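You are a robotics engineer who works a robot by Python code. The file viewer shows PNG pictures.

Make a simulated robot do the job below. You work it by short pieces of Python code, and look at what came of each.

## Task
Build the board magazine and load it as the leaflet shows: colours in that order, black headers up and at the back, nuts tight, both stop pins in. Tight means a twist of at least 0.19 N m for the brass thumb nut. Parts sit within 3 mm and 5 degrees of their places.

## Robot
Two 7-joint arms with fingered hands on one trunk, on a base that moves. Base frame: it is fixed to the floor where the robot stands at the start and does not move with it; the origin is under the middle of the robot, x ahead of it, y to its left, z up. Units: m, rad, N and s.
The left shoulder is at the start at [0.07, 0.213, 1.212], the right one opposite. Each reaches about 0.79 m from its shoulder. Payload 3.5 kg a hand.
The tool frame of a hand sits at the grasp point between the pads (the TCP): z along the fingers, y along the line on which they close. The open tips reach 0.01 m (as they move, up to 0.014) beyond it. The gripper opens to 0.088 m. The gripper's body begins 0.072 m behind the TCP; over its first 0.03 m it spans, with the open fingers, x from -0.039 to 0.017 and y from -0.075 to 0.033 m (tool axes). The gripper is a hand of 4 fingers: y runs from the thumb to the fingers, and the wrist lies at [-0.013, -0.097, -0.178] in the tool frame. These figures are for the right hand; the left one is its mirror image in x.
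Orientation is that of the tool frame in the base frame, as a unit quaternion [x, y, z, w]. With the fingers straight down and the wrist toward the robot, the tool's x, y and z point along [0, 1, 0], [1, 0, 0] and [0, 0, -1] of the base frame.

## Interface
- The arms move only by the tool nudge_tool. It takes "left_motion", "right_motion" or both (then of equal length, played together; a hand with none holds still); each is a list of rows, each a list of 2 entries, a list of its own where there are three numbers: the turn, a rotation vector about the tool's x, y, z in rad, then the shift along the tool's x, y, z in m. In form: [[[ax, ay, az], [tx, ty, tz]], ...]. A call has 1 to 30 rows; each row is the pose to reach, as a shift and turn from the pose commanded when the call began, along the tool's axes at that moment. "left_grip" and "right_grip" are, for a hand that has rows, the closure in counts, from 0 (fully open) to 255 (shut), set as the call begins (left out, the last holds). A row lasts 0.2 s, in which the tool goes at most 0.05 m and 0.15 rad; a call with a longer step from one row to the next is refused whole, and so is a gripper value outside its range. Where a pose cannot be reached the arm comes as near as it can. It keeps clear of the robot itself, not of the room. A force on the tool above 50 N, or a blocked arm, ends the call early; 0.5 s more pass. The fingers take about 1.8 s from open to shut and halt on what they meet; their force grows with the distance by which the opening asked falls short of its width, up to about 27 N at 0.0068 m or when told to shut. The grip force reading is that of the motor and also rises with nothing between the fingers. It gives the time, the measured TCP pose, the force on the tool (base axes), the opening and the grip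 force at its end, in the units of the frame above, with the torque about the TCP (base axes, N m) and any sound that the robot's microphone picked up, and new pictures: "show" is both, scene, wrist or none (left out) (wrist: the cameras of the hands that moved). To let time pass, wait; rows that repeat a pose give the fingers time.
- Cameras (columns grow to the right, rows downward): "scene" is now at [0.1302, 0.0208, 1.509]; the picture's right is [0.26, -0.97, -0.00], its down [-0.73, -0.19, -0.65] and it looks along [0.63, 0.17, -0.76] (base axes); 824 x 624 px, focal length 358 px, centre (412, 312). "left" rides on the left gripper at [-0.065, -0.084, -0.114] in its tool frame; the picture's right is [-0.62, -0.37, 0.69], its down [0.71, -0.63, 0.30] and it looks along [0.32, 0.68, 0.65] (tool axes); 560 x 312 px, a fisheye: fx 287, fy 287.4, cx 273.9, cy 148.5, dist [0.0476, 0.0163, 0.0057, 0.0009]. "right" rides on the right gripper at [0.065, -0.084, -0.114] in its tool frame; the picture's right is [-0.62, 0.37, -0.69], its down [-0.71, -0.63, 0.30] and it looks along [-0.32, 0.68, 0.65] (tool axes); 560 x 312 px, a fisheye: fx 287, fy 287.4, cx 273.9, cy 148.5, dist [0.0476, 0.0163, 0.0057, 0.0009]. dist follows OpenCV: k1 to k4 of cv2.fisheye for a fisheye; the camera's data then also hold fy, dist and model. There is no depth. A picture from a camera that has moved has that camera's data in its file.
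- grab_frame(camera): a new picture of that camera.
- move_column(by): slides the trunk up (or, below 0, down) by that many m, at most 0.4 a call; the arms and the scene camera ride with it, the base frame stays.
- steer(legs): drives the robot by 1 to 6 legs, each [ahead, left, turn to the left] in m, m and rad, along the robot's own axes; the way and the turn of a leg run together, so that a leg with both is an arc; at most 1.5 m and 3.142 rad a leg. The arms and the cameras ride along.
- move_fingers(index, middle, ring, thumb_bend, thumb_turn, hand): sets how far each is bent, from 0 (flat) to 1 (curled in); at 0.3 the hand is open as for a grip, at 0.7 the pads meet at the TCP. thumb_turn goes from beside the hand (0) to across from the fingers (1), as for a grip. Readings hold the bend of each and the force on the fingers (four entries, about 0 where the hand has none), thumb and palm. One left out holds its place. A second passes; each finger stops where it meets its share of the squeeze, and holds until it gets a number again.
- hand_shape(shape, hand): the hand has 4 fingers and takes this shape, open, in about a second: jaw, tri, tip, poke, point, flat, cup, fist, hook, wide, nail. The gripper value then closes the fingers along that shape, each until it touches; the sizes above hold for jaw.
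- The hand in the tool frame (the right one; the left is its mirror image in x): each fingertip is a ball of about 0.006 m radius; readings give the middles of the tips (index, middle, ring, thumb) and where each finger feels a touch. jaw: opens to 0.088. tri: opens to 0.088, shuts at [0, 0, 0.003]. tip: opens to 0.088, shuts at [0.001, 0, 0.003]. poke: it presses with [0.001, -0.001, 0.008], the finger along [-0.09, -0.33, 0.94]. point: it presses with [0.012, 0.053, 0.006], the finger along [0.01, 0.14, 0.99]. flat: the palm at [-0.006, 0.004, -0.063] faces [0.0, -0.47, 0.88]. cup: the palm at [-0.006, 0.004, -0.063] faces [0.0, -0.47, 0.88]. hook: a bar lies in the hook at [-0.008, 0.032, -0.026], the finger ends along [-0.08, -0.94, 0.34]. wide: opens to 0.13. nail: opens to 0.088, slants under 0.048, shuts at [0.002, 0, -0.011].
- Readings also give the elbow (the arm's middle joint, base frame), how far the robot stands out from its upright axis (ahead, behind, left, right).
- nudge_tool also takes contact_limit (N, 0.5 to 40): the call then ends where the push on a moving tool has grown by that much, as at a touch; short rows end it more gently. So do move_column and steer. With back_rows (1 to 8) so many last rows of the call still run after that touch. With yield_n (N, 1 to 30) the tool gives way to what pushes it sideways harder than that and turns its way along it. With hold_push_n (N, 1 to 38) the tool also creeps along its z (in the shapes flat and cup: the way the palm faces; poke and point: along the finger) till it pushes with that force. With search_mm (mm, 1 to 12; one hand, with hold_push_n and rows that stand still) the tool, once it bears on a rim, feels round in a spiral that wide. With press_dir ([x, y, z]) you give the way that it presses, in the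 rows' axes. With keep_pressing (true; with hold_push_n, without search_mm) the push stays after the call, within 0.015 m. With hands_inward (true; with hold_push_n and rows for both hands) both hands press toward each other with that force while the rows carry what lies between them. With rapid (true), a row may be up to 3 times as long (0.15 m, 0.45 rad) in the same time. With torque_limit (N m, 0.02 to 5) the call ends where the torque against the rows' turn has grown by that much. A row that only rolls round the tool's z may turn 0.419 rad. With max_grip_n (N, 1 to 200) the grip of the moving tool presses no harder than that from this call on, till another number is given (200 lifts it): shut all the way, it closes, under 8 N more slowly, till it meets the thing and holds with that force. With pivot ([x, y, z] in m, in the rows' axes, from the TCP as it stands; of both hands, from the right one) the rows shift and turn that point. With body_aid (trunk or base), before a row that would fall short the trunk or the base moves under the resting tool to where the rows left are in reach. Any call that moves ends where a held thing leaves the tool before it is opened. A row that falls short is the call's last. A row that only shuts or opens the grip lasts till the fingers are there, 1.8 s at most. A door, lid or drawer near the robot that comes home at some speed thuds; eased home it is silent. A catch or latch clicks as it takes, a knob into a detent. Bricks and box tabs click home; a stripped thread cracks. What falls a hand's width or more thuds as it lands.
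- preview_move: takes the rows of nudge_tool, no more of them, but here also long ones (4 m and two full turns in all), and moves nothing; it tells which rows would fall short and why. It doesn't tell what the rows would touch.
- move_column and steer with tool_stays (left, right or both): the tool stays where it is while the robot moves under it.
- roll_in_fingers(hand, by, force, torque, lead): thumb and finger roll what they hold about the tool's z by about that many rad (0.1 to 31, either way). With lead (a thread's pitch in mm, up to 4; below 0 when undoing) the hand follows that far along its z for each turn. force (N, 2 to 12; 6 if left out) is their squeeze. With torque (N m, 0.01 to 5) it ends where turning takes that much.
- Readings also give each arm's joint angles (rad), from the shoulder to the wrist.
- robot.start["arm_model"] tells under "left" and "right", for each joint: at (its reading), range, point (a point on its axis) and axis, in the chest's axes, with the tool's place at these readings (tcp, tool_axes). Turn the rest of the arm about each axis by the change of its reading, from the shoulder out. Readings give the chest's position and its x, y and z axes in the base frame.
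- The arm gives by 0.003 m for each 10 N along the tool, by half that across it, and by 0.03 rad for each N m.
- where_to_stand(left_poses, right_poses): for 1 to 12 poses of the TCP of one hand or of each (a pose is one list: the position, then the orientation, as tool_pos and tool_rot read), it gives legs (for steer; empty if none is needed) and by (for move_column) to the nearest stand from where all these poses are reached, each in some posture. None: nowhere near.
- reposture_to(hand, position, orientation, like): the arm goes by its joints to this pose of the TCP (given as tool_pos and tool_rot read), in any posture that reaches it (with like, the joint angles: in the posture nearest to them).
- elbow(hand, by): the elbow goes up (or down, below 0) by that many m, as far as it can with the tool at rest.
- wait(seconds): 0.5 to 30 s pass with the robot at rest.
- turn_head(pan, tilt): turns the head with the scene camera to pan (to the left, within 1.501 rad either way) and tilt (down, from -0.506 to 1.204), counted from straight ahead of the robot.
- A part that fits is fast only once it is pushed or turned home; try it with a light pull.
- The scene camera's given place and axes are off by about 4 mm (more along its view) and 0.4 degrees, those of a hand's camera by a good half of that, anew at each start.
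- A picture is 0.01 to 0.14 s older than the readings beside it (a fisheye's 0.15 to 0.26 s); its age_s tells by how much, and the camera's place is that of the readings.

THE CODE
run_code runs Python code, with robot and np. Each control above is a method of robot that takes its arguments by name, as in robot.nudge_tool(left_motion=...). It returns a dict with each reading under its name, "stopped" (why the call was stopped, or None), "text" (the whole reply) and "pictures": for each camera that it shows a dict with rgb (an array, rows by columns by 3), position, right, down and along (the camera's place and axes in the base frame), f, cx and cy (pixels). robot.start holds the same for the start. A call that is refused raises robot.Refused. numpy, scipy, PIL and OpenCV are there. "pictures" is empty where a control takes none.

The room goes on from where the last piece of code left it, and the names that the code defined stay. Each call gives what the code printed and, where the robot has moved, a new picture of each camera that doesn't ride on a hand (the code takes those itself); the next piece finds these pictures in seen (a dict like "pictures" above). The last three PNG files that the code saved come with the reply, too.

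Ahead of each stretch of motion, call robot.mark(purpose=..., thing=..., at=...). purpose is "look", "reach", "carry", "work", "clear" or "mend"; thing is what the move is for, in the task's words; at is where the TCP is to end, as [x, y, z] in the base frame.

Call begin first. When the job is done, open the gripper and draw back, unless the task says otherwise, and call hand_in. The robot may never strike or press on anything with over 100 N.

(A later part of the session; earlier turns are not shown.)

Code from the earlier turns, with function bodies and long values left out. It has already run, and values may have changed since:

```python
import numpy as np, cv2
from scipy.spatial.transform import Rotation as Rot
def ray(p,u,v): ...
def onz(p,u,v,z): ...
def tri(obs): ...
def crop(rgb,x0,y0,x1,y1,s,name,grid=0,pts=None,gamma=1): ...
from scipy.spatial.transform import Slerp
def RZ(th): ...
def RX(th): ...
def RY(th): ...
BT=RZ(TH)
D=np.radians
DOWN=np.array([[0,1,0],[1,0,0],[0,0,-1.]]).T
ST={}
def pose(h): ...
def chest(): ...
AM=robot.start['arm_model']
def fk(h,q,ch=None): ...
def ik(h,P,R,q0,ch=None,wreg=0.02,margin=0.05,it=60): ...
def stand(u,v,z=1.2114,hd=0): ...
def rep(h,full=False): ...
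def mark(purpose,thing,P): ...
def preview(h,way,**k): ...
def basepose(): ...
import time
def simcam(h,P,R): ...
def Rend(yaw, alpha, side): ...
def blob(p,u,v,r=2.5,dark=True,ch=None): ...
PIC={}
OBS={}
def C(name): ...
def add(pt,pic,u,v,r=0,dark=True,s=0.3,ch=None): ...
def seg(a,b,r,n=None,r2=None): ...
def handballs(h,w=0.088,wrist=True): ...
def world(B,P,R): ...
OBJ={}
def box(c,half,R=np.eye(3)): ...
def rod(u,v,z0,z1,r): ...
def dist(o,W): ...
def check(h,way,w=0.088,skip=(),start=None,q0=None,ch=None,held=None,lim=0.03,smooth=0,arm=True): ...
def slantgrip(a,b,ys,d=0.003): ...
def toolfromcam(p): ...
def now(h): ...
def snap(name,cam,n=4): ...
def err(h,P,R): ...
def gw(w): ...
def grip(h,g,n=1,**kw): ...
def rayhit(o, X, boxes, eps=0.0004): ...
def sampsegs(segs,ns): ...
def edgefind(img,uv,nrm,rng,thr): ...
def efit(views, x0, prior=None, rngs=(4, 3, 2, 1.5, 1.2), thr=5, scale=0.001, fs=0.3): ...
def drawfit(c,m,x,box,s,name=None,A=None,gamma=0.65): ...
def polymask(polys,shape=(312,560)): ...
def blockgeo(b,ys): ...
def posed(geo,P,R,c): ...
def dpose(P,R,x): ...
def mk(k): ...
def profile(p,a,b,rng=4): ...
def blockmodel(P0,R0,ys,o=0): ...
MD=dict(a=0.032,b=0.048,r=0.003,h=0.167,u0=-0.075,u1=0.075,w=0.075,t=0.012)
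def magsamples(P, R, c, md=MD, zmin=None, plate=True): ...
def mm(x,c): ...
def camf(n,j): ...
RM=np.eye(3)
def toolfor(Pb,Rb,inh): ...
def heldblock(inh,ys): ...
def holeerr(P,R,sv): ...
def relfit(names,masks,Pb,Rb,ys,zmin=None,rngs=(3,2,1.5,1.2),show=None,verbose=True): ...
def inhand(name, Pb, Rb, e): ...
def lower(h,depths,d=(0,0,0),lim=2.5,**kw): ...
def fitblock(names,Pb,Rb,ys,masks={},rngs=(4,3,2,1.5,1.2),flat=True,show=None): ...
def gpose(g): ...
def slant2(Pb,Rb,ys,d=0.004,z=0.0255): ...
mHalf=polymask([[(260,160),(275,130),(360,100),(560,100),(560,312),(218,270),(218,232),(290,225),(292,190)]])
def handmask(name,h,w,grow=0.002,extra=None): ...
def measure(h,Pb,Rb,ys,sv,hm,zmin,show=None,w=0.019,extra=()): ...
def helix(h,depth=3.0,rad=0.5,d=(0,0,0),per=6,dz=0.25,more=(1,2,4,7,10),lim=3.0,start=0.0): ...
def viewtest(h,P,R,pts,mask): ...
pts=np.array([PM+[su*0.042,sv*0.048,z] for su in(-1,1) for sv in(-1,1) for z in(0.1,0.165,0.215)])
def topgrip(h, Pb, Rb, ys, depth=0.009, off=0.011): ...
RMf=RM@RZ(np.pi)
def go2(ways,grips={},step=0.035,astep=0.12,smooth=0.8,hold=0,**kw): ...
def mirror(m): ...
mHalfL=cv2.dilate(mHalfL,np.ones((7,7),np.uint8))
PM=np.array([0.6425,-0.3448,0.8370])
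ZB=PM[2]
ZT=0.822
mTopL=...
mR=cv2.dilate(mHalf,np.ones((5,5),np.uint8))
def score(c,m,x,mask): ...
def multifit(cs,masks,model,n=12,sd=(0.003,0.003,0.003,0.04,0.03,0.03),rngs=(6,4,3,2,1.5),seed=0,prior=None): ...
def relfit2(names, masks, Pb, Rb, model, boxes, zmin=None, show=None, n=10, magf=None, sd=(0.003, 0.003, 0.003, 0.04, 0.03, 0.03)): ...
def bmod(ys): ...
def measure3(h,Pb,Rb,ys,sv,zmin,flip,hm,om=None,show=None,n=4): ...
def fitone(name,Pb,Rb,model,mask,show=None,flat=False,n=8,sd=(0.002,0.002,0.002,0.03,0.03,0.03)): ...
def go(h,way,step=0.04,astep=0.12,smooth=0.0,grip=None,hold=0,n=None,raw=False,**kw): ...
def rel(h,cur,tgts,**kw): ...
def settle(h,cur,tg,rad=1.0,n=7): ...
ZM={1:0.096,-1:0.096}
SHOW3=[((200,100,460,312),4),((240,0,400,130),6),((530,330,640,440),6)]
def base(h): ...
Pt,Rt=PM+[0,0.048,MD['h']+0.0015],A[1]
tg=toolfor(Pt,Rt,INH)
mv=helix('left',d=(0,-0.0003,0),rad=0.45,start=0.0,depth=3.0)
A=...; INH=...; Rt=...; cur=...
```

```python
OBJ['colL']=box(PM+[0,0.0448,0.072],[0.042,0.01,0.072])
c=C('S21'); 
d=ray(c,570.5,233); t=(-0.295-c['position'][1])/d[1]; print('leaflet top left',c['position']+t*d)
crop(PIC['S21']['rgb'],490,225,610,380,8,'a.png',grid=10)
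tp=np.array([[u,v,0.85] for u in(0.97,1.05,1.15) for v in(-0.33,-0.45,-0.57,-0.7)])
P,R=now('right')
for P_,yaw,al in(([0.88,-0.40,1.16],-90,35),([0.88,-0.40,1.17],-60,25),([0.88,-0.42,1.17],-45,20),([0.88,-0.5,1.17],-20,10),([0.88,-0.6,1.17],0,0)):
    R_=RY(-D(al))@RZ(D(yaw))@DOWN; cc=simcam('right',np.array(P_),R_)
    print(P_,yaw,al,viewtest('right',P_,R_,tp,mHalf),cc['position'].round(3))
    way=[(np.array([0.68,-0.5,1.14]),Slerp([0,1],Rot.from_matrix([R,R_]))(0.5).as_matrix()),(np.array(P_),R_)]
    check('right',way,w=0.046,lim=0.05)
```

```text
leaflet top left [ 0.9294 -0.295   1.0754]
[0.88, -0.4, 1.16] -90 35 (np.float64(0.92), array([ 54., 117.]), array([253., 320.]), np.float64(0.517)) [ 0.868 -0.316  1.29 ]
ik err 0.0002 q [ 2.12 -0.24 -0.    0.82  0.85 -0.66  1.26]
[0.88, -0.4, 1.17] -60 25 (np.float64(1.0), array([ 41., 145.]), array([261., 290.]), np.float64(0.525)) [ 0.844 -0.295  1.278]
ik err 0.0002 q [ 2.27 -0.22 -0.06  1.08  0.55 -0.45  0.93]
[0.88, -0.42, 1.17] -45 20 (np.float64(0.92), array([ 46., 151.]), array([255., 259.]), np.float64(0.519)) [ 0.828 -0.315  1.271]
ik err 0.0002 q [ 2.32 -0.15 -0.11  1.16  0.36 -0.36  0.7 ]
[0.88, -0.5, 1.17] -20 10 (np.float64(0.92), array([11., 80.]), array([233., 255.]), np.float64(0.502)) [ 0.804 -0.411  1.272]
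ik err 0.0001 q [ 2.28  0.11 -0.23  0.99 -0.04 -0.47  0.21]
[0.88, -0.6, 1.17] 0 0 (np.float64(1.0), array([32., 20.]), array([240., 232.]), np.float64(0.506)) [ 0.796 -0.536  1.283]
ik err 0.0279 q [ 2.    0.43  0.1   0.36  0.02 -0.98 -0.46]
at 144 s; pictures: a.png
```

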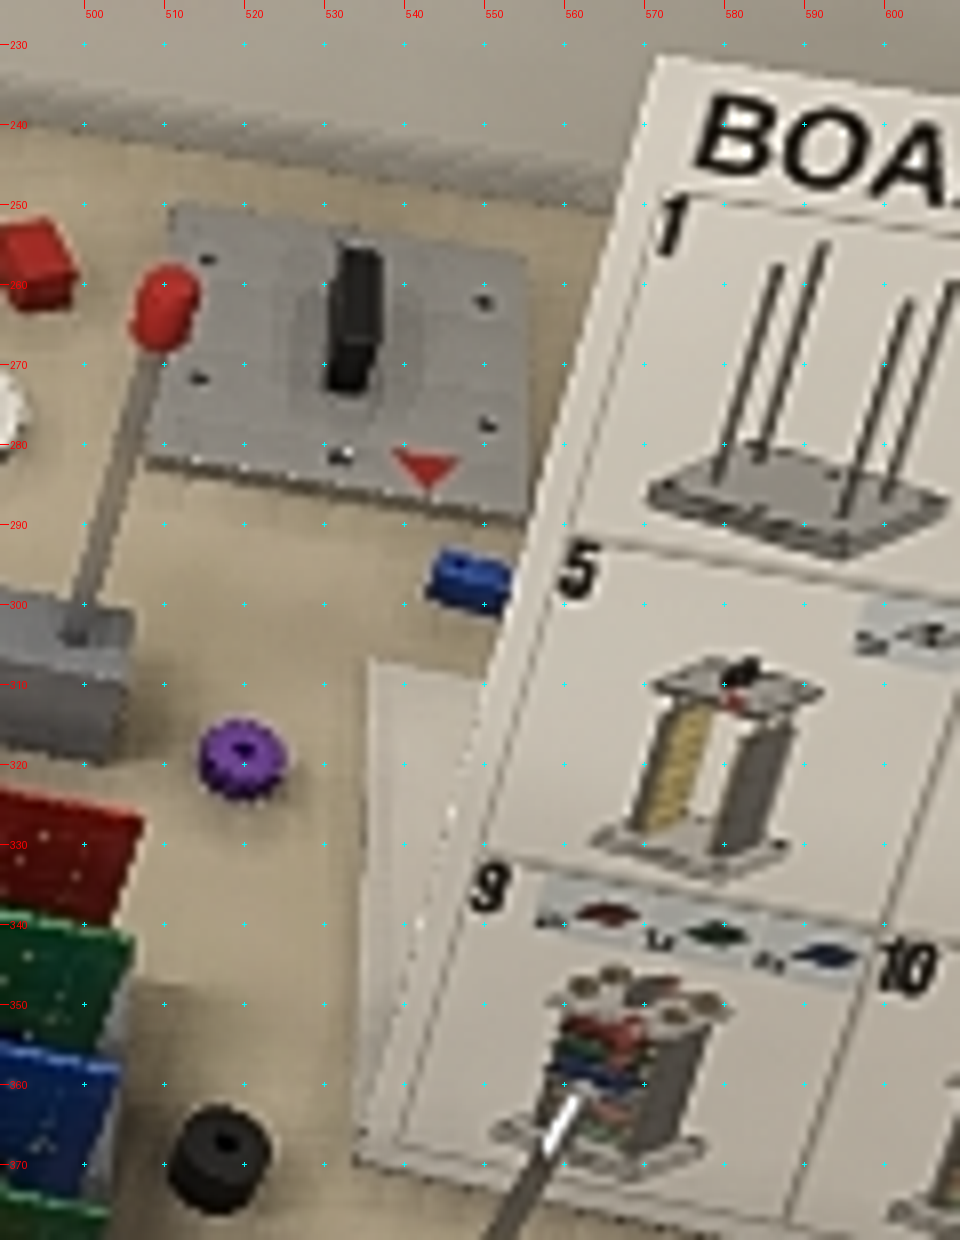

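```python
LU=np.array([0.153,0,0.252]); LB=np.array([0.772,-0.295,ZT]); LV=np.array([0,-0.42,0])
ex=LU/np.linalg.norm(LU); OBJ['leaflet']=box(LB+LV/2+LU/2,[np.linalg.norm(LU)/2,0.212,0.003],np.array([ex,[0,1,0],np.cross(ex,[0,1,0])]).T)
P,R=now('right'); PL,RL=now('left')
P_,R_=np.array([0.885,-0.35,1.165]),RY(-D(30))@RZ(D(-65))@DOWN
wr=[(np.array([0.68,-0.52,1.14]),Slerp([0,1],Rot.from_matrix([R,R_]))(0.5).as_matrix()),(P_,R_)]
PARKL=(np.array([0.58,-0.12,1.06]),Rend(D(8),D(45),-1))
wl=[(PL+[0,0,0.065],RL),(np.array([0.62,-0.22,1.06]),Slerp([0,1],Rot.from_matrix([RL,PARKL[1]]))(0.4).as_matrix()),PARKL]
print(viewtest('right',P_,R_,tp,mHalf)); print(viewtest('left',*PARKL,pts,mHalfL))
check('right',wr,w=0.046,lim=0.05,smooth=0.8); check('left',wl,w=0.044,smooth=0.8)
for h,w_ in(('right',wr),('left',wl)):
    t=preview(h,w_).split('\n')[0]; print(t); assert t.startswith('every')
mark('clear','guide block',PARKL[0])
r=grip('left',gw(0.044))
mark('look','sixth guide block, hidden behind the leaflet',P_)
r=go2(dict(right=wr,left=wl),hold=1,step=0.04); rep('right'); rep('left')
snap('R50','right',6); snap('L50','left',4); snap('S50','scene',4)
crop(PIC['R50']['rgb'],0,0,400,312,4,'a.png',grid=20,gamma=0.8); crop(PIC['L50']['rgb'],0,0,560,312,2,'b.png')
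```

```text
(np.float64(1.0), array([ 73., 145.]), array([281., 295.]), np.float64(0.543))
(np.float64(0.92), array([204.,   4.]), array([324., 117.]), np.float64(0.367))
ik err 0.0002 q [ 2.21 -0.29  0.07  0.98  0.76 -0.44  0.99]
ik err 0.0124 q [ 1.46  0.58  1.94  2.46  1.42  0.69 -1.54]
    colL (0.0089, 0.04, [-0.0, -0.028, 0.002])
    rodFL (0.0263, 0.04, [-0.001, -0.029, -0.018])
    rodBL (0.0291, 0.14, [0.023, 0.028, 0.003])
every row is in reach
every row is in reach
right P [ 0.8865 -0.3495  1.163 ] z [ 0.499  0.003 -0.867] y [ 0.37  -0.905  0.21 ] F [-0.9 -0.6 -0.6] T [-0.02 -0.03 -0.01] w 0.0445 gf 0.0
   q [2.224, -0.279, 0.084, 1.012, 0.759, -0.422, 0.993] elbow [ 0.476 -0.279  1.363] chest [ 0.169  -0.1483  1.214 ] stopped None t 151.5
left P [ 0.5808 -0.12    1.0573] z [ 0.698  0.099 -0.709] y [ 0.141 -0.99   0.001] F [ 0.7  0.7 -1.4] T [-0.03 -0.01  0.03] w 0.0438 gf 0.1
   q [2.389, 0.403, 0.848, 2.519, 0.442, 0.716, -1.456] elbow [0.443 0.157 1.404] chest [ 0.169  -0.1483  1.214 ] stopped None t 151.5
at 151 s; pictures: scene, a.png, b.png
```

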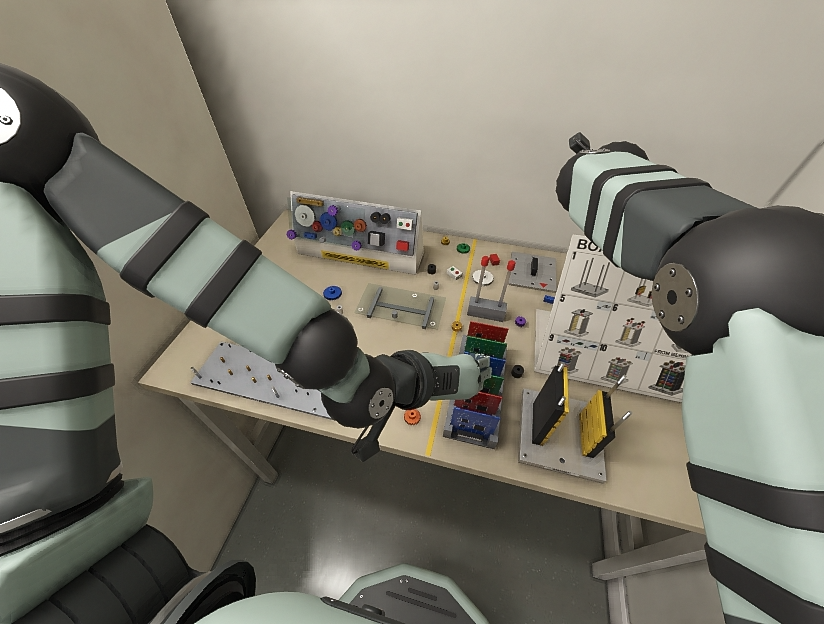

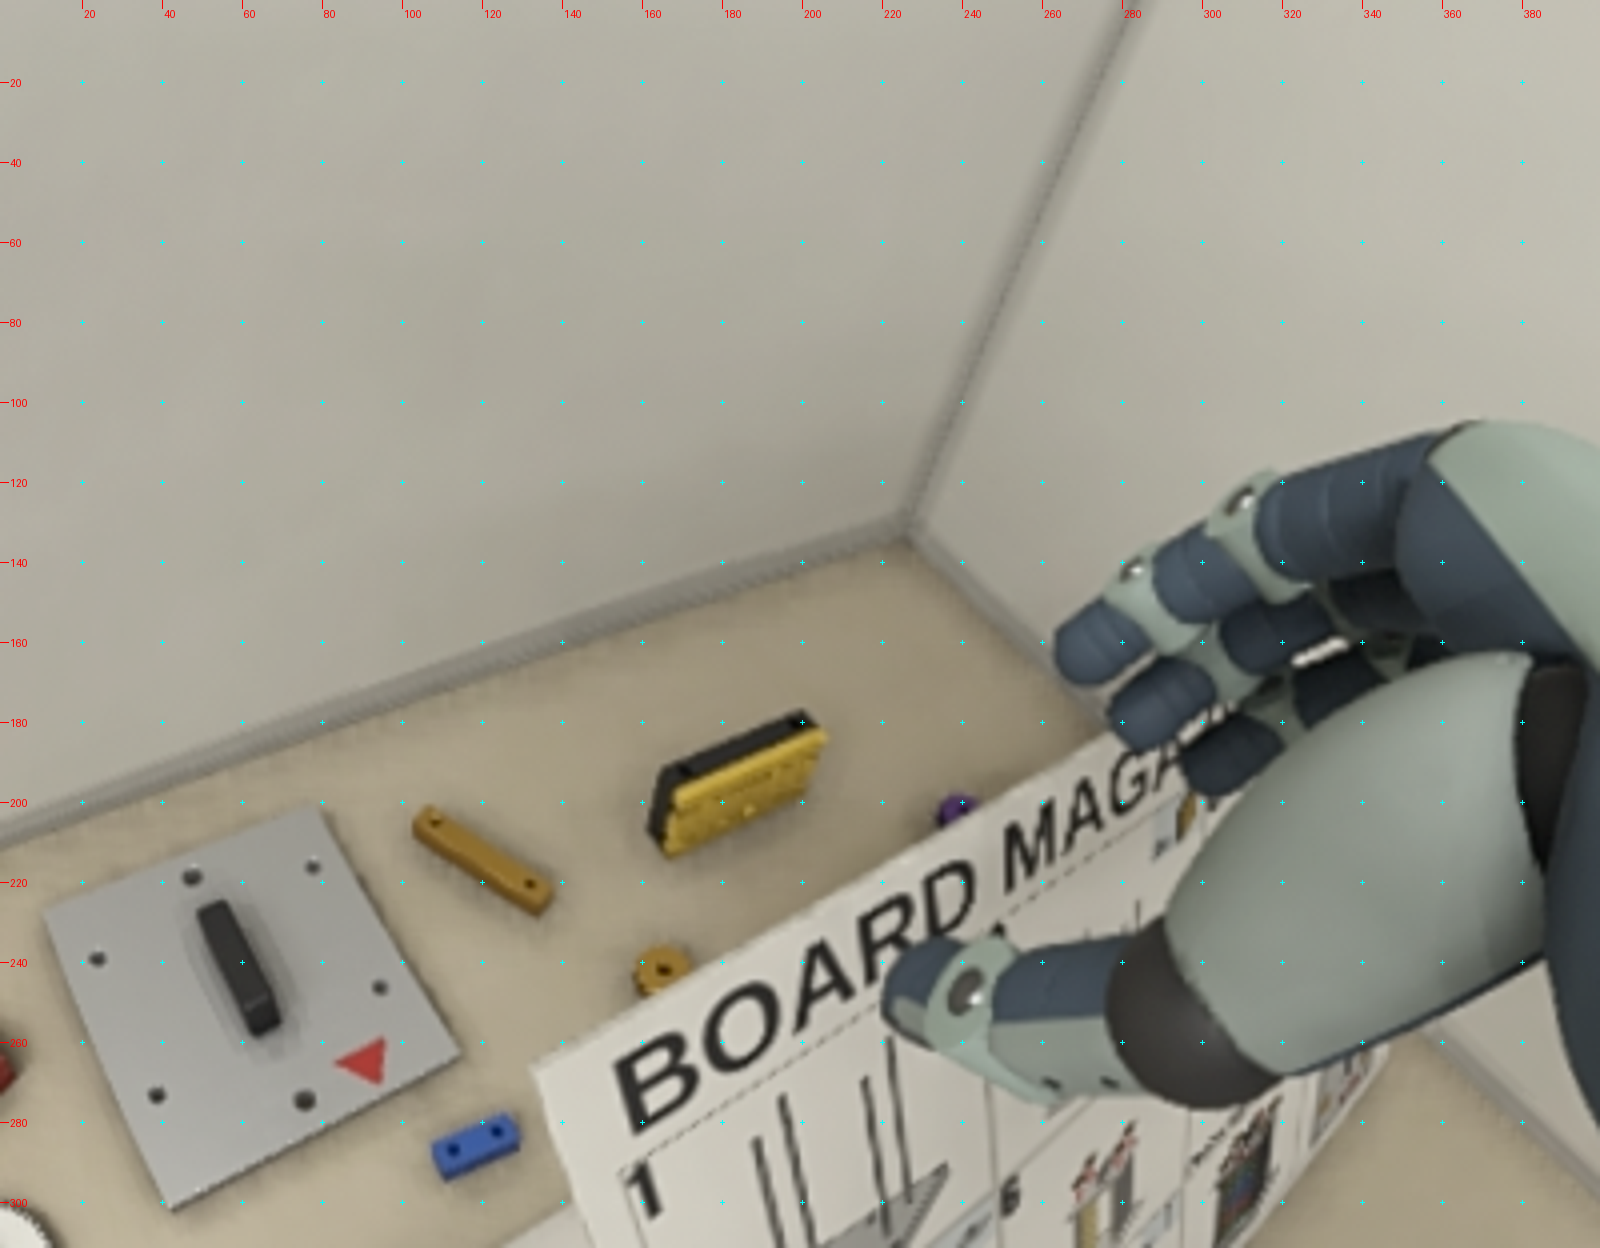

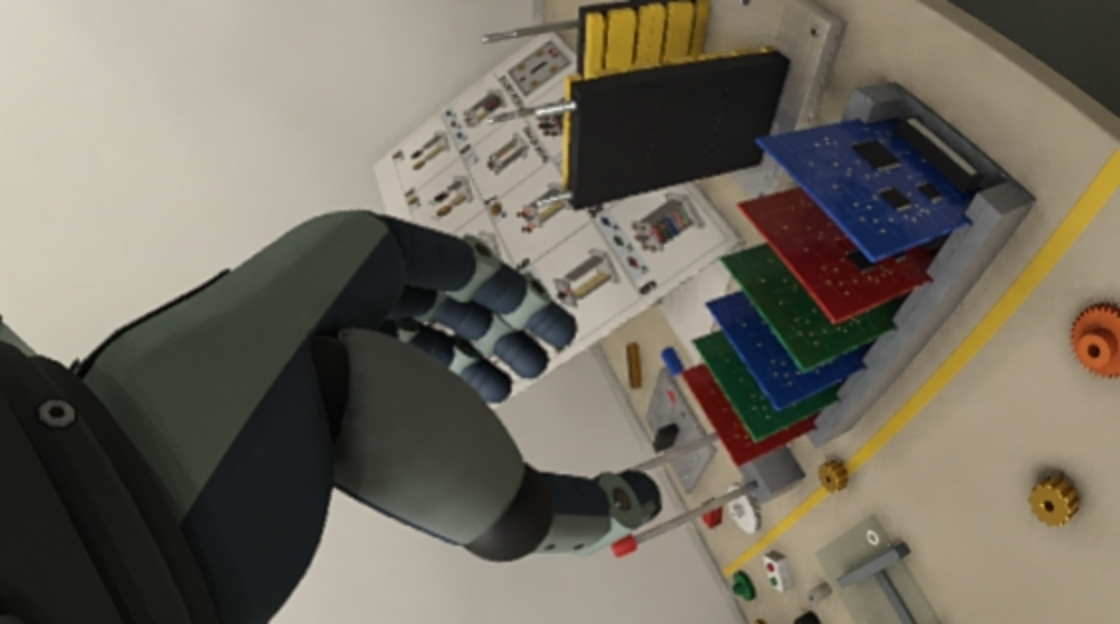

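```python
c=C('R50')
a=onz(c,*blob(PIC['R50'],170,192,2.2),0.87); b=onz(c,*blob(PIC['R50'],199,179.8,2.2),0.87); print('g6',a,b,np.linalg.norm(a-b))
print('n4',onz(c,*blob(PIC['R50'],165.3,242,2.5),0.8365))
for n,uv,z in(('bar',(108,205),0.83),('bar',(132,220.5),0.83),('blue',(112.7,287),0.83),('blue',(123.7,282.5),0.83),('purple',(239,201),0.835),('corner',(226,135),ZT),('back',(2,212),ZT)): print(n,onz(c,*uv,z))
for k,uv,s in(('tBL',(23.7,239.2),(515.5,256.8)),('tBR',(77.8,216.2),(550,262)),('tFL',(38.7,273.3),(514.4,271.7)),('tFR',(94.5,246.3),(550.4,277.6)),('tF',(75.7,274.4),(532,281.8))):
    add(k,'R50',*uv,r=3.5); add(k,'S21',*s,r=2,s=0.4); print(k,*tri([(C(q),*o[:2]) for q,o in OBS[k].items()]))
print('tB',onz(c,47.5,218.7,0.828))
print('leaflet TL',tri([(c,132.5,266.5),(C('S21'),571.3,231.3),(C('S0'),490.3,168.3)]))
print('leaflet TR',tri([(C('L50'),186.5,83.5),(C('S21'),822.5,271.5)]))
Pg6=(a+b)/2; Pg6[2]=ZT; G6=fitone('R50',Pg6,RZ(np.arctan2(*(b-a)[1::-1])),bmod(-1)[0],None,show=((100,160,260,260),8),flat=True)
```

```text
g6 [ 1.0815 -0.4793  0.87  ] [ 1.0809 -0.543   0.87  ] 0.06367841093909374
n4 [ 1.0173 -0.4289  0.8365]
bar [ 1.1329 -0.3824  0.83  ]
bar [ 1.0848 -0.4045  0.83  ]
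blue [ 0.9975 -0.3161  0.83  ]
blue [ 0.9951 -0.3341  0.83  ]
purple [ 1.0176 -0.6121  0.835 ]
corner [ 1.2021 -0.7441  0.822 ]
back [ 1.2052 -0.2104  0.822 ]
tBL [ 1.1302 -0.2296  0.8354] [array([ 0.1, -0. ]), array([-0.1, -0. ])]
tBR [ 1.131  -0.3244  0.8357] [array([ 0.3, -0.1]), array([-0.2, -0. ])]
tFL [ 1.0673 -0.2304  0.8348] [array([ 0.4, -0.1]), array([-0.2, -0.1])]
tFR [ 1.0687 -0.3255  0.8338] [array([ 0.7, -0.3]), array([-0.5, -0.1])]
tF [ 1.0398 -0.2778  0.8344] [array([ 0.3, -0.1]), array([-0.2, -0.1])]
tB [ 1.1546 -0.2773  0.828 ]
leaflet TL (array([ 0.9149, -0.2918,  1.0887]), [array([ 0.3, -0.2]), array([0.1, 0.2]), array([-0.2, -0.1])])
leaflet TR (array([ 0.9096, -0.7033,  1.0879]), [array([ 0.1, -0.7]), array([-0.8, -1. ])])
scores [160, 160, 160, 160, 160, 160, 160, 160]
fit [ 1.0814 -0.5115  0.8215] [ -0.12   0.04 -90.03]
at 151 s; pictures: a.png
```

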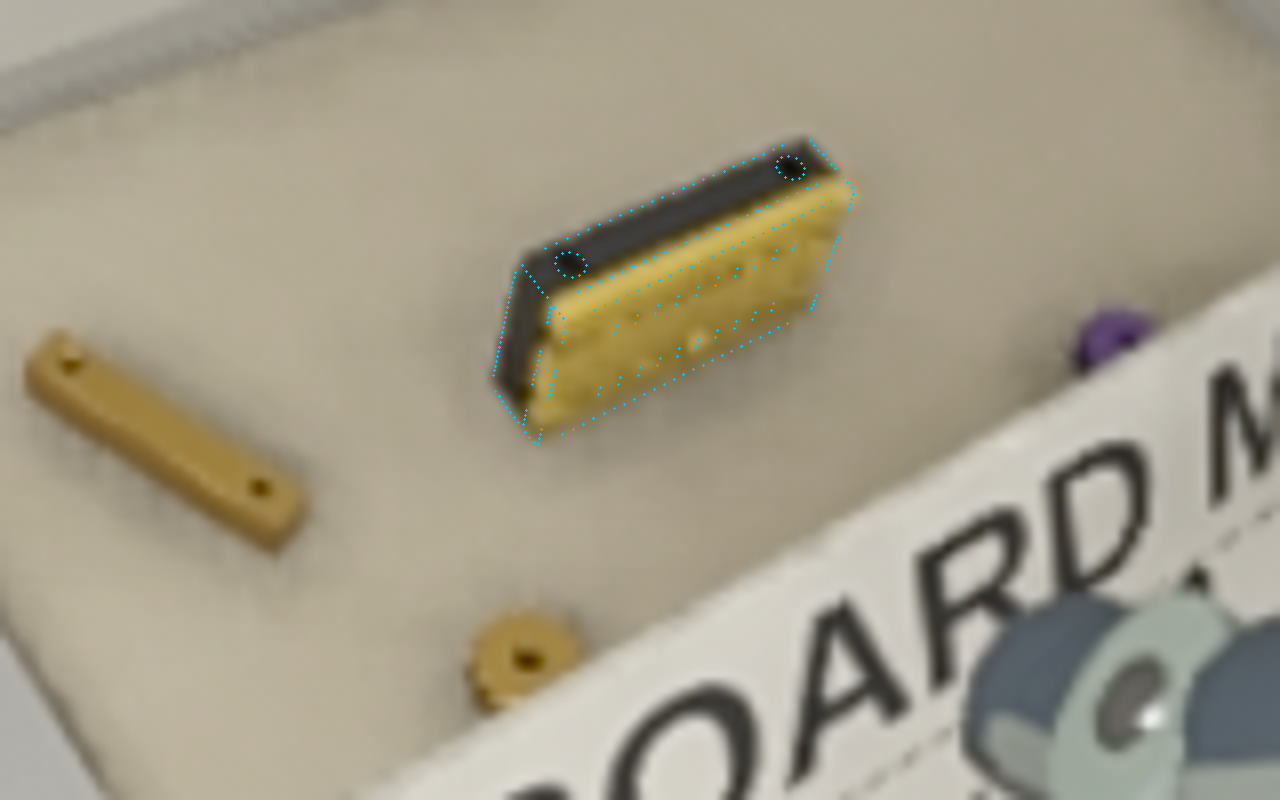

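```python
LU=np.array([0.141,0,0.267]); ex=LU/np.linalg.norm(LU); OBJ['leaflet']=box(LB+LV/2+LU/2,[np.linalg.norm(LU)/2,0.212,0.003],np.array([ex,[0,1,0],np.cross(ex,[0,1,0])]).T)
OBJ['leaffoot']=box([0.86,-0.505,ZT+0.002],[0.09,0.212,0.002])
OBJ['wallB']=box([1.305,0,1],[0.1,2,1]); OBJ['wallR']=box([0.5,-0.846,1],[2,0.1,1])
OBJ['topplate']=box([1.096,-0.277,ZT+0.005],[0.07,0.062,0.005]); OBJ['handle']=box([1.1,-0.277,ZT+0.02],[0.026,0.007,0.02])
OBJ['g6']=box([1.078,-0.5115,ZT+0.024],[0.01,0.042,0.024]); OBJ['bar']=box([1.109,-0.393,ZT+0.004],[0.033,0.007,0.004],RZ(D(25)))
OBJ['blue']=box([0.996,-0.325,ZT+0.005],[0.008,0.018,0.005]); OBJ['n4']=rod(1.0173,-0.4289,ZT,ZT+0.014,0.0125)
def topose(P,R): return [float(a) for a in BT@np.array(P)]+[float(a) for a in Rot.from_matrix(BT@R).as_quat()]
for h in('right','left'):
    for nm,P_,R_ in(('g6',[1.078,-0.51,0.861],DOWN),('n4',[1.017,-0.429,0.83],RZ(D(-90))@DOWN),('plate',[1.1,-0.277,0.85],RZ(D(-90))@DOWN)):
        r=robot.where_to_stand(**{h+'_poses':[topose(P_,R_)]}); print(h,nm,r['text'])
print(basepose())
```

```text
right g6 legs: [[0.375, 0.0, 0.0]]
by: 0.0
right n4 legs: [[0.375, 0.0, 0.0]]
by: 0.0
right plate legs: [[0.375, 0.075, 0.0], [0.0, 0.0, 0.262]]
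by: 0.0
left g6 legs: [[0.375, -0.225, 0.0], [0.0, 0.0, -0.262]]
by: 0.0
left n4 legs: [[0.375, -0.15, 0.0], [0.0, 0.0, -0.262]]
by: 0.0
left plate legs: [[0.375, -0.225, 0.0], [0.0, 0.0, -0.262]]
by: 0.0
(array([ 0.1687, -0.1456]), np.float64(-0.007556508902854586))
at 151 s; pictures: scene
```

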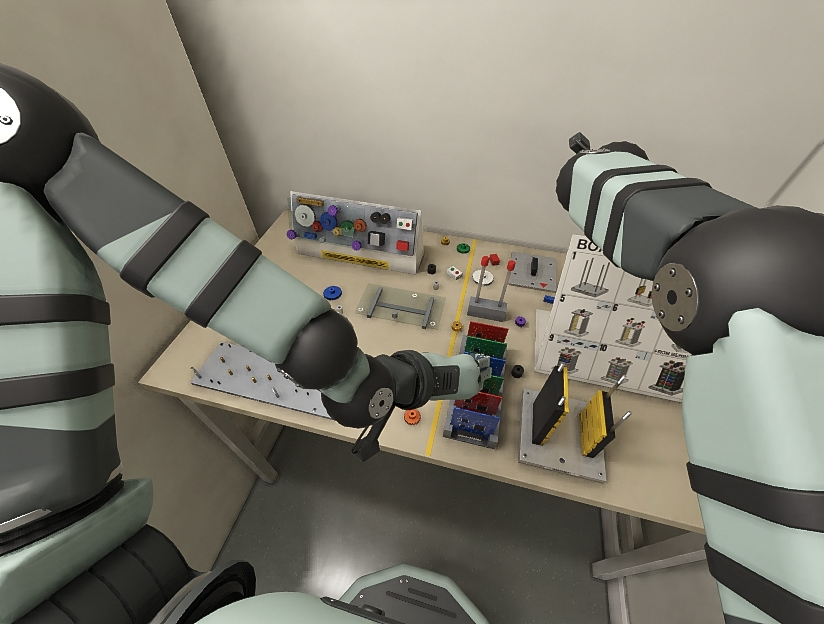

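```python
from scipy.optimize import minimize
def grasp_g6(kind,a,b):
    if kind=='near': R=RY(b)@RX(a)@DOWN
    elif kind=='far': R=RY(b)@RX(a)@RZ(np.pi)@DOWN
    elif kind=='endL': R=RX(b)@RY(a)@RZ(D(-90))@DOWN
    elif kind=='endR': R=RX(b)@RY(a)@RZ(D(90))@DOWN
    return np.array([1.078,-0.511,0.858]),R
def clear(h,q,ch,w,skip):
    P,R,pts,_=fk(h,q,ch); W=np.vstack([world(handballs_c(h,w),P,R),armballs_n(pts)])
    return np.concatenate([[dist(OBJ[k],W).min()] for k in OBJ if k not in skip]),P,R,pts
_hb={}
def handballs_c(h,w):
    if (h,w) not in _hb: _hb[(h,w)]=handballs(h,w)
    return _hb[(h,w)]
def armballs_n(pts): return np.array(seg(pts[1],pts[3],0.055,8)+seg(pts[3],pts[4],0.047,10)+seg(pts[4],pts[5],0.046,4))
def optreach(h,gfun,gb,ub,hd,w,skip,tries=4,seed=0,vb=(-0.42,0.2)):
    rs=np.random.RandomState(seed); rg=np.array(AM[h]['range']); res=[]
    for t in range(tries):
        g0=np.array([rs.uniform(*b) for b in gb])*0.5; v0=rs.uniform(*vb); ch=stand(ub,v0,1.25,hd)
        q0,_,_,_=ik(h,*gfun(*g0),[2.0,0.2,0,1.0,0,0,0]+rs.randn(7)*0.4,ch)
        x0=np.r_[q0,v0,1.25,g0,0]
        def eq(x):
            P,R,_,_=fk(h,x[:7],stand(ub,x[7],x[8],hd)); Pg,Rg=gfun(*x[9:-1]); return np.r_[P-Pg,0.2*Rot.from_matrix(R@Rg.T).as_rotvec()]
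        ine=lambda x: clear(h,x[:7],stand(ub,x[7],x[8],hd),w,skip)[0]-x[-1]
        bn=[(a+0.1,b-0.1) for a,b in rg]; bn[3]=(0.45,2.4)
        s=minimize(lambda x:-x[-1]+0.002*np.sum(x[9:-1]**2),x0,method='SLSQP',bounds=bn+[vb,(1.05,1.272)]+list(gb)+[(-0.2,0.06)],constraints=[dict(type='eq',fun=eq),dict(type='ineq',fun=ine)],options=dict(maxiter=40,ftol=1e-5))
        if np.abs(eq(s.x)).max()<1e-3: res.append((ine(s.x).min()+s.x[-1],s.x))
    if not res: return None
    return max(res,key=lambda a:a[0])
far=[k for k in OBJ if k in('wallL','glass','gearplate','case','n1','n2','n3','table','base','g6','bar','blue','n4','topplate','leaffoot','rack','pinblock') or k.startswith('board') or k.startswith('rod')]
t0=time.time()
for h,ub,hd in(('right',0.37,0),('right',0.33,45),('right',0.36,80),('left',0.33,-45),('left',0.36,-80),('right',0.45,0)):
    for kind,gb in(('near',[(-1.0,1.0),(-0.2,0.2)]),('endL',[(-0.9,0.9),(-0.15,0.15)])):
        o=optreach(h,lambda a,b:grasp_g6(kind,a,b),gb,ub,D(hd),0.045 if kind=='near' else 0.1,far,tries=2)
        print(h,ub,hd,kind,None if o is None else (round(o[0],3),o[1].round(2)),round(time.time()-t0))
```

```text
right 0.37 0 near (np.float64(-0.038), array([ 1.32,  0.16,  0.38,  0.45, -0.21, -0.2 , -0.14, -0.35,  1.26,  0.37, -0.11, -0.04])) 1
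right 0.37 0 endL (np.float64(-0.038), array([ 1.59,  0.02, -0.52,  0.52,  0.01, -0.77,  1.77, -0.14,  1.15, -0.37,  0.15, -0.04])) 2
right 0.33 45 near (np.float64(-0.039), array([ 1.69,  1.44,  0.3 ,  1.14, -0.24,  0.  , -0.62, -0.3 ,  1.26,  0.26, -0.11, -0.04])) 3
right 0.33 45 endL (np.float64(0.013), array([ 1.36,  0.55, -0.89,  0.62, -0.67, -0.7 ,  2.44, -0.34,  1.27, -0.09,  0.15,  0.01])) 5
right 0.36 80 near (np.float64(0.032), array([ 1.33,  1.91,  0.87,  1.3 ,  0.6 ,  0.23, -0.81, -0.42,  1.27, -0.32,  0.2 ,  0.03])) 7
right 0.36 80 endL (np.float64(0.045), array([ 2.87,  1.53, -0.96,  0.99,  0.87, -0.3 ,  1.01, -0.42,  1.27, -0.06,  0.15,  0.05])) 9
left 0.33 -45 near (np.float64(-0.038), array([ 1.61, -0.12, -0.81,  0.79, -0.23, -0.4 ,  1.16, -0.28,  1.16,  0.02, -0.07, -0.04])) 11
left 0.33 -45 endL (np.float64(-0.03), array([ 1.72,  0.4 ,  0.14,  0.45, -0.53, -0.61, -0.85, -0.22,  1.05, -0.3 , -0.15, -0.03])) 12
left 0.36 -80 near (np.float64(0.039), array([ 2.71,  1.54, -0.35,  1.24,  0.76,  0.2 , -0.46, -0.4 ,  1.27,  0.14,  0.2 ,  0.04])) 14
left 0.36 -80 endL (np.float64(0.044), array([ 1.3 ,  1.59,  0.84,  0.97,  0.1 , -0.66, -1.82, -0.38,  1.26, -0.04,  0.15,  0.04])) 15
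right 0.45 0 near (np.float64(0.016), array([ 1.43,  0.22,  1.05,  0.8 ,  0.79,  0.1 , -0.92, -0.32,  1.27, -0.13,  0.2 ,  0.02])) 16
right 0.45 0 endL (np.float64(0.007), array([ 1.37, -0.2 , -1.16,  0.52, -0.78, -0.67,  2.6 , -0.23,  1.26, -0.13,  0.15,  0.01])) 18
at 151 s; pictures: none, as the robot has not moved
```

```python
cp,cR=chest(); P,R=now('right')
def probe(pt,Rp,via):
    way=via+[(cp*[1,1,0]+np.array(pt),Rp)]
    return preview('right',way).split('\n')[0]
Rback=RY(D(60))@DOWN   # fingers pointing back at the body
via=[(np.array([0.62,-0.36,1.1]),DOWN),(np.array([0.5,-0.3,0.85]),RY(D(30))@DOWN)]
for x_ in(0.2,0.15,0.1,0.05,0.0,-0.05):
    print(x_,probe([x_,-0.03,0.82],Rback,via))
```

```text
0.2 every row is in reach
0.15 every row is in reach
0.1 every row is in reach
0.05 every row is in reach
0.0 right hand would fall short: row 3 (row 3: the arm would meet the robot's body; short by 0.058 m and 0.087 rad; another posture of the arm reaches the last pose; with body_aid the robot looks for a place from which the rows are in reach)
-0.05 right hand would fall short: row 3 (row 3: the arm would meet the robot's body; short by 0.128 m and 0.175 rad; no clear posture reaches the last pose from here; it does with the base -0.071 m ahead and 0.071 to the left; with body_aid the robot looks for a place from which the rows are in reach)
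at 151 s; pictures: scene
```

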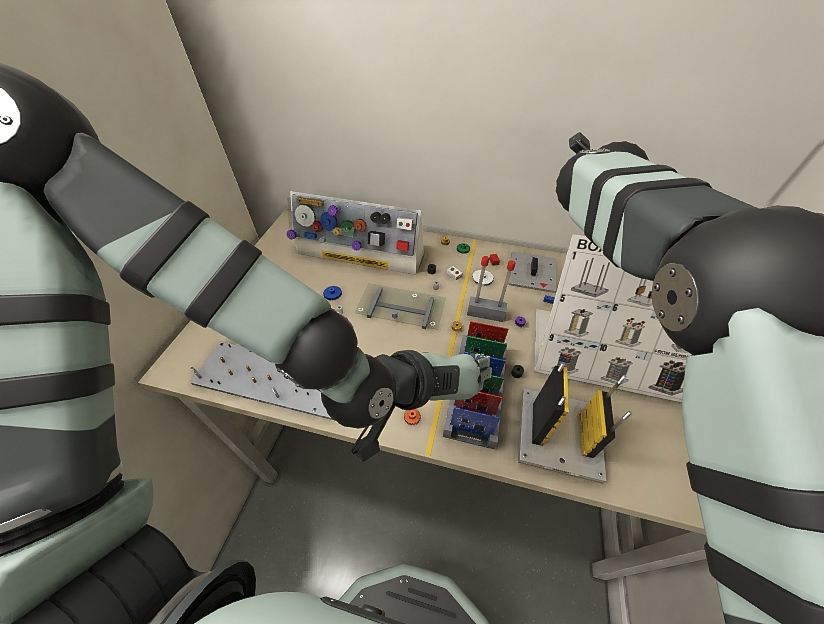

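```python
def minx(y,z,Rp,lo=-0.2,hi=0.25):
    t=probe([hi,y,z],Rp,via)
    if not t.startswith('every'): return ('n/a',t[40:90])
    why=''
    for _ in range(5):
        m=(lo+hi)/2; t=probe([m,y,z],Rp,via)
        if t.startswith('every'): hi=m
        else: lo=m; why=t[44:85]
    return round(hi,3),why
Rb2=RY(D(80))@DOWN
for z in(0.7,0.8,0.88,0.95,1.0,1.05):
    print(z,[minx(y,z,Rb2) for y in(0.0,-0.08,-0.14,-0.2)])
```

```text
0.7 [(-0.031, "he arm would meet the robot's body; short"), (-0.031, "he arm would meet the robot's body; short"), (-0.144, "he arm would meet the robot's body; short"), (-0.186, '')]
0.8 [(-0.031, "he arm would meet the robot's body; short"), (-0.031, "he arm would meet the robot's body; short"), (-0.144, "he arm would meet the robot's body; short"), (-0.13, 'oint 4 at its end (1 is at the shoulder);')]
0.88 [('n/a', '3: the arm would meet the other arm; short by 0.04'), (-0.031, 'oint 4 at its end (1 is at the shoulder);'), (0.011, 'oint 4 at its end (1 is at the shoulder);'), (0.025, 'oint 4 at its end (1 is at the shoulder);')]
0.95 [('n/a', '3: the arm would meet the other arm; short by 0.06'), (0.067, 'oint 4 at its end (1 is at the shoulder);'), (0.095, 'oint 4 at its end (1 is at the shoulder);'), (0.109, 'oint 4 at its end (1 is at the shoulder);')]
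1.0 [('n/a', '3: the arm would meet the other arm; short by 0.06'), (0.095, 'oint 4 at its end (1 is at the shoulder);'), (0.123, 'oint 4 at its end (1 is at the shoulder);'), (0.138, 'oint 4 at its end (1 is at the shoulder);')]
1.05 [('n/a', '3: the arm would meet the other arm; short by 0.04'), (0.152, "he arm would meet the robot's body; short"), (0.152, "he arm would meet the robot's body; short"), (0.152, 'oint 4 at its end (1 is at the shoulder);')]
at 151 s; pictures: scene
```

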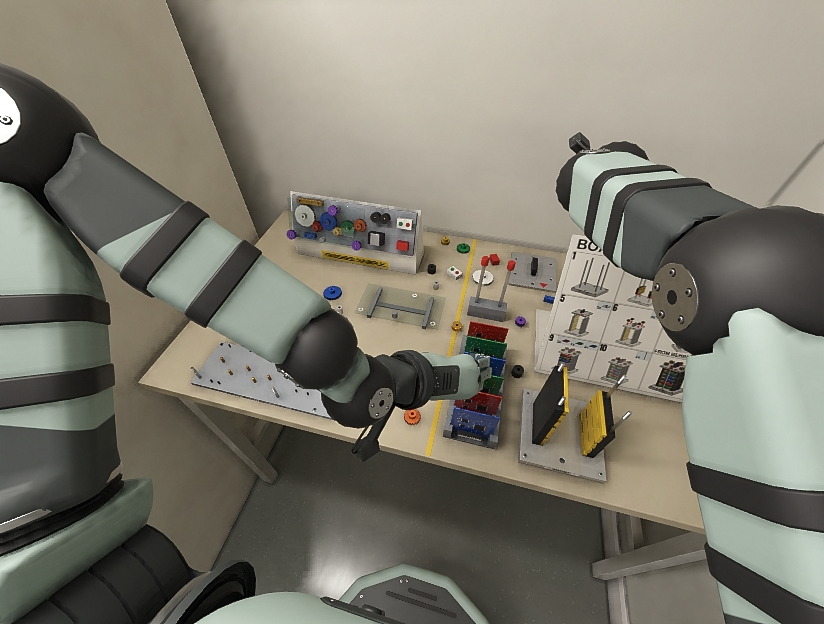

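```python
c=C('S0')
crop(PIC['S0']['rgb'],500,350,700,470,7,'a.png',grid=10,gamma=0.7)
crop(PIC['S0']['rgb'],140,380,340,500,7,'b.png',grid=10,gamma=0.7)
print('edge',[onz(C('S21'),u,v,ZT) for u,v in((428,455),(138.5,382))])
for ub in(0.50,0.53):
  for kind,gb in(('near',[(-0.01,0.01),(-0.1,0.1)]),('near',[(-0.5,0.5),(-0.1,0.1)]),('near',[(-0.3,0.3),(-0.2,0.2)]),('endL',[(-0.3,0.3),(-0.05,0.05)])):
    o=optreach('right',lambda a,b:grasp_g6(kind,a,b),gb,ub,0,0.045 if kind=='near' else 0.1,far,tries=3)
    print(ub,kind,gb,None if o is None else (round(o[0],3),o[1].round(2)))
  gn=lambda yaw,t: (np.array([1.0173,-0.4289,0.83]),RZ(yaw)@RY(t)@DOWN)
  for gb in([(-3,3),(-0.01,0.01)],[(-3,3),(-0.3,0.3)]):
    o=optreach('right',gn,gb,ub,0,0.04,far,tries=6); print(ub,'nut',None if o is None else (round(o[0],3),o[1].round(2)))
```

```text
edge [array([ 0.5337, -0.1083,  0.822 ]), array([0.5309, 0.5246, 0.822 ])]
0.5 near [(-0.01, 0.01), (-0.1, 0.1)] (np.float64(0.02), array([ 1.51,  0.21,  0.95,  1.24,  0.7 ,  0.35, -0.51, -0.42,  1.27, -0.01,  0.1 ,  0.02]))
0.5 near [(-0.5, 0.5), (-0.1, 0.1)] (np.float64(0.022), array([ 1.52,  0.23,  0.92,  1.24,  0.8 ,  0.4 , -0.57, -0.37,  1.27, -0.18,  0.1 ,  0.02]))
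0.5 near [(-0.3, 0.3), (-0.2, 0.2)] (np.float64(0.034), array([ 1.61,  0.24,  0.74,  1.22,  0.68,  0.16, -0.54, -0.34,  1.27, -0.14,  0.2 ,  0.03]))
0.5 endL [(-0.3, 0.3), (-0.05, 0.05)] (np.float64(0.029), array([ 1.56,  0.2 ,  0.54,  0.92,  1.07, -0.09,  0.91, -0.17,  1.26, -0.14,  0.05,  0.03]))
0.5 nut (np.float64(0.027), array([ 1.79,  0.36, -0.31,  0.82,  0.62, -0.78,  0.99,  0.16,  1.1 , -1.88, -0.01,  0.03]))
0.5 nut (np.float64(0.024), array([ 1.46, -0.25, -0.82,  0.91, -1.11, -0.11, -0.76, -0.26,  1.27,  1.55,  0.3 ,  0.02]))
0.53 near [(-0.01, 0.01), (-0.1, 0.1)] (np.float64(0.028), array([ 1.5 , -0.18, -0.99,  1.34, -0.78,  0.45,  0.41, -0.17,  1.27,  0.01,  0.1 ,  0.03]))
0.53 near [(-0.5, 0.5), (-0.1, 0.1)] (np.float64(0.031), array([ 1.52,  0.23,  0.96,  1.37,  0.88,  0.5 , -0.48, -0.39,  1.27, -0.19,  0.1 ,  0.03]))
0.53 near [(-0.3, 0.3), (-0.2, 0.2)] (np.float64(0.044), array([ 1.6 ,  0.25,  0.82,  1.35,  0.78,  0.28, -0.48, -0.36,  1.27, -0.15,  0.2 ,  0.04]))
0.53 endL [(-0.3, 0.3), (-0.05, 0.05)] (np.float64(0.049), array([ 1.57,  0.22,  0.54,  1.04,  1.08, -0.06,  0.96, -0.18,  1.27, -0.09,  0.05,  0.05]))
0.53 nut (np.float64(0.036), array([ 1.84,  0.42, -0.35,  0.9 ,  0.59, -0.73,  0.99,  0.19,  1.1 , -1.92, -0.01,  0.04]))
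0.53 nut (np.float64(0.041), array([ 1.54, -0.25, -0.66,  1.08, -1.05, -0.26, -1.25, -0.26,  1.27,  1.91,  0.3 ,  0.04]))
at 151 s; pictures: a.png, b.png
```

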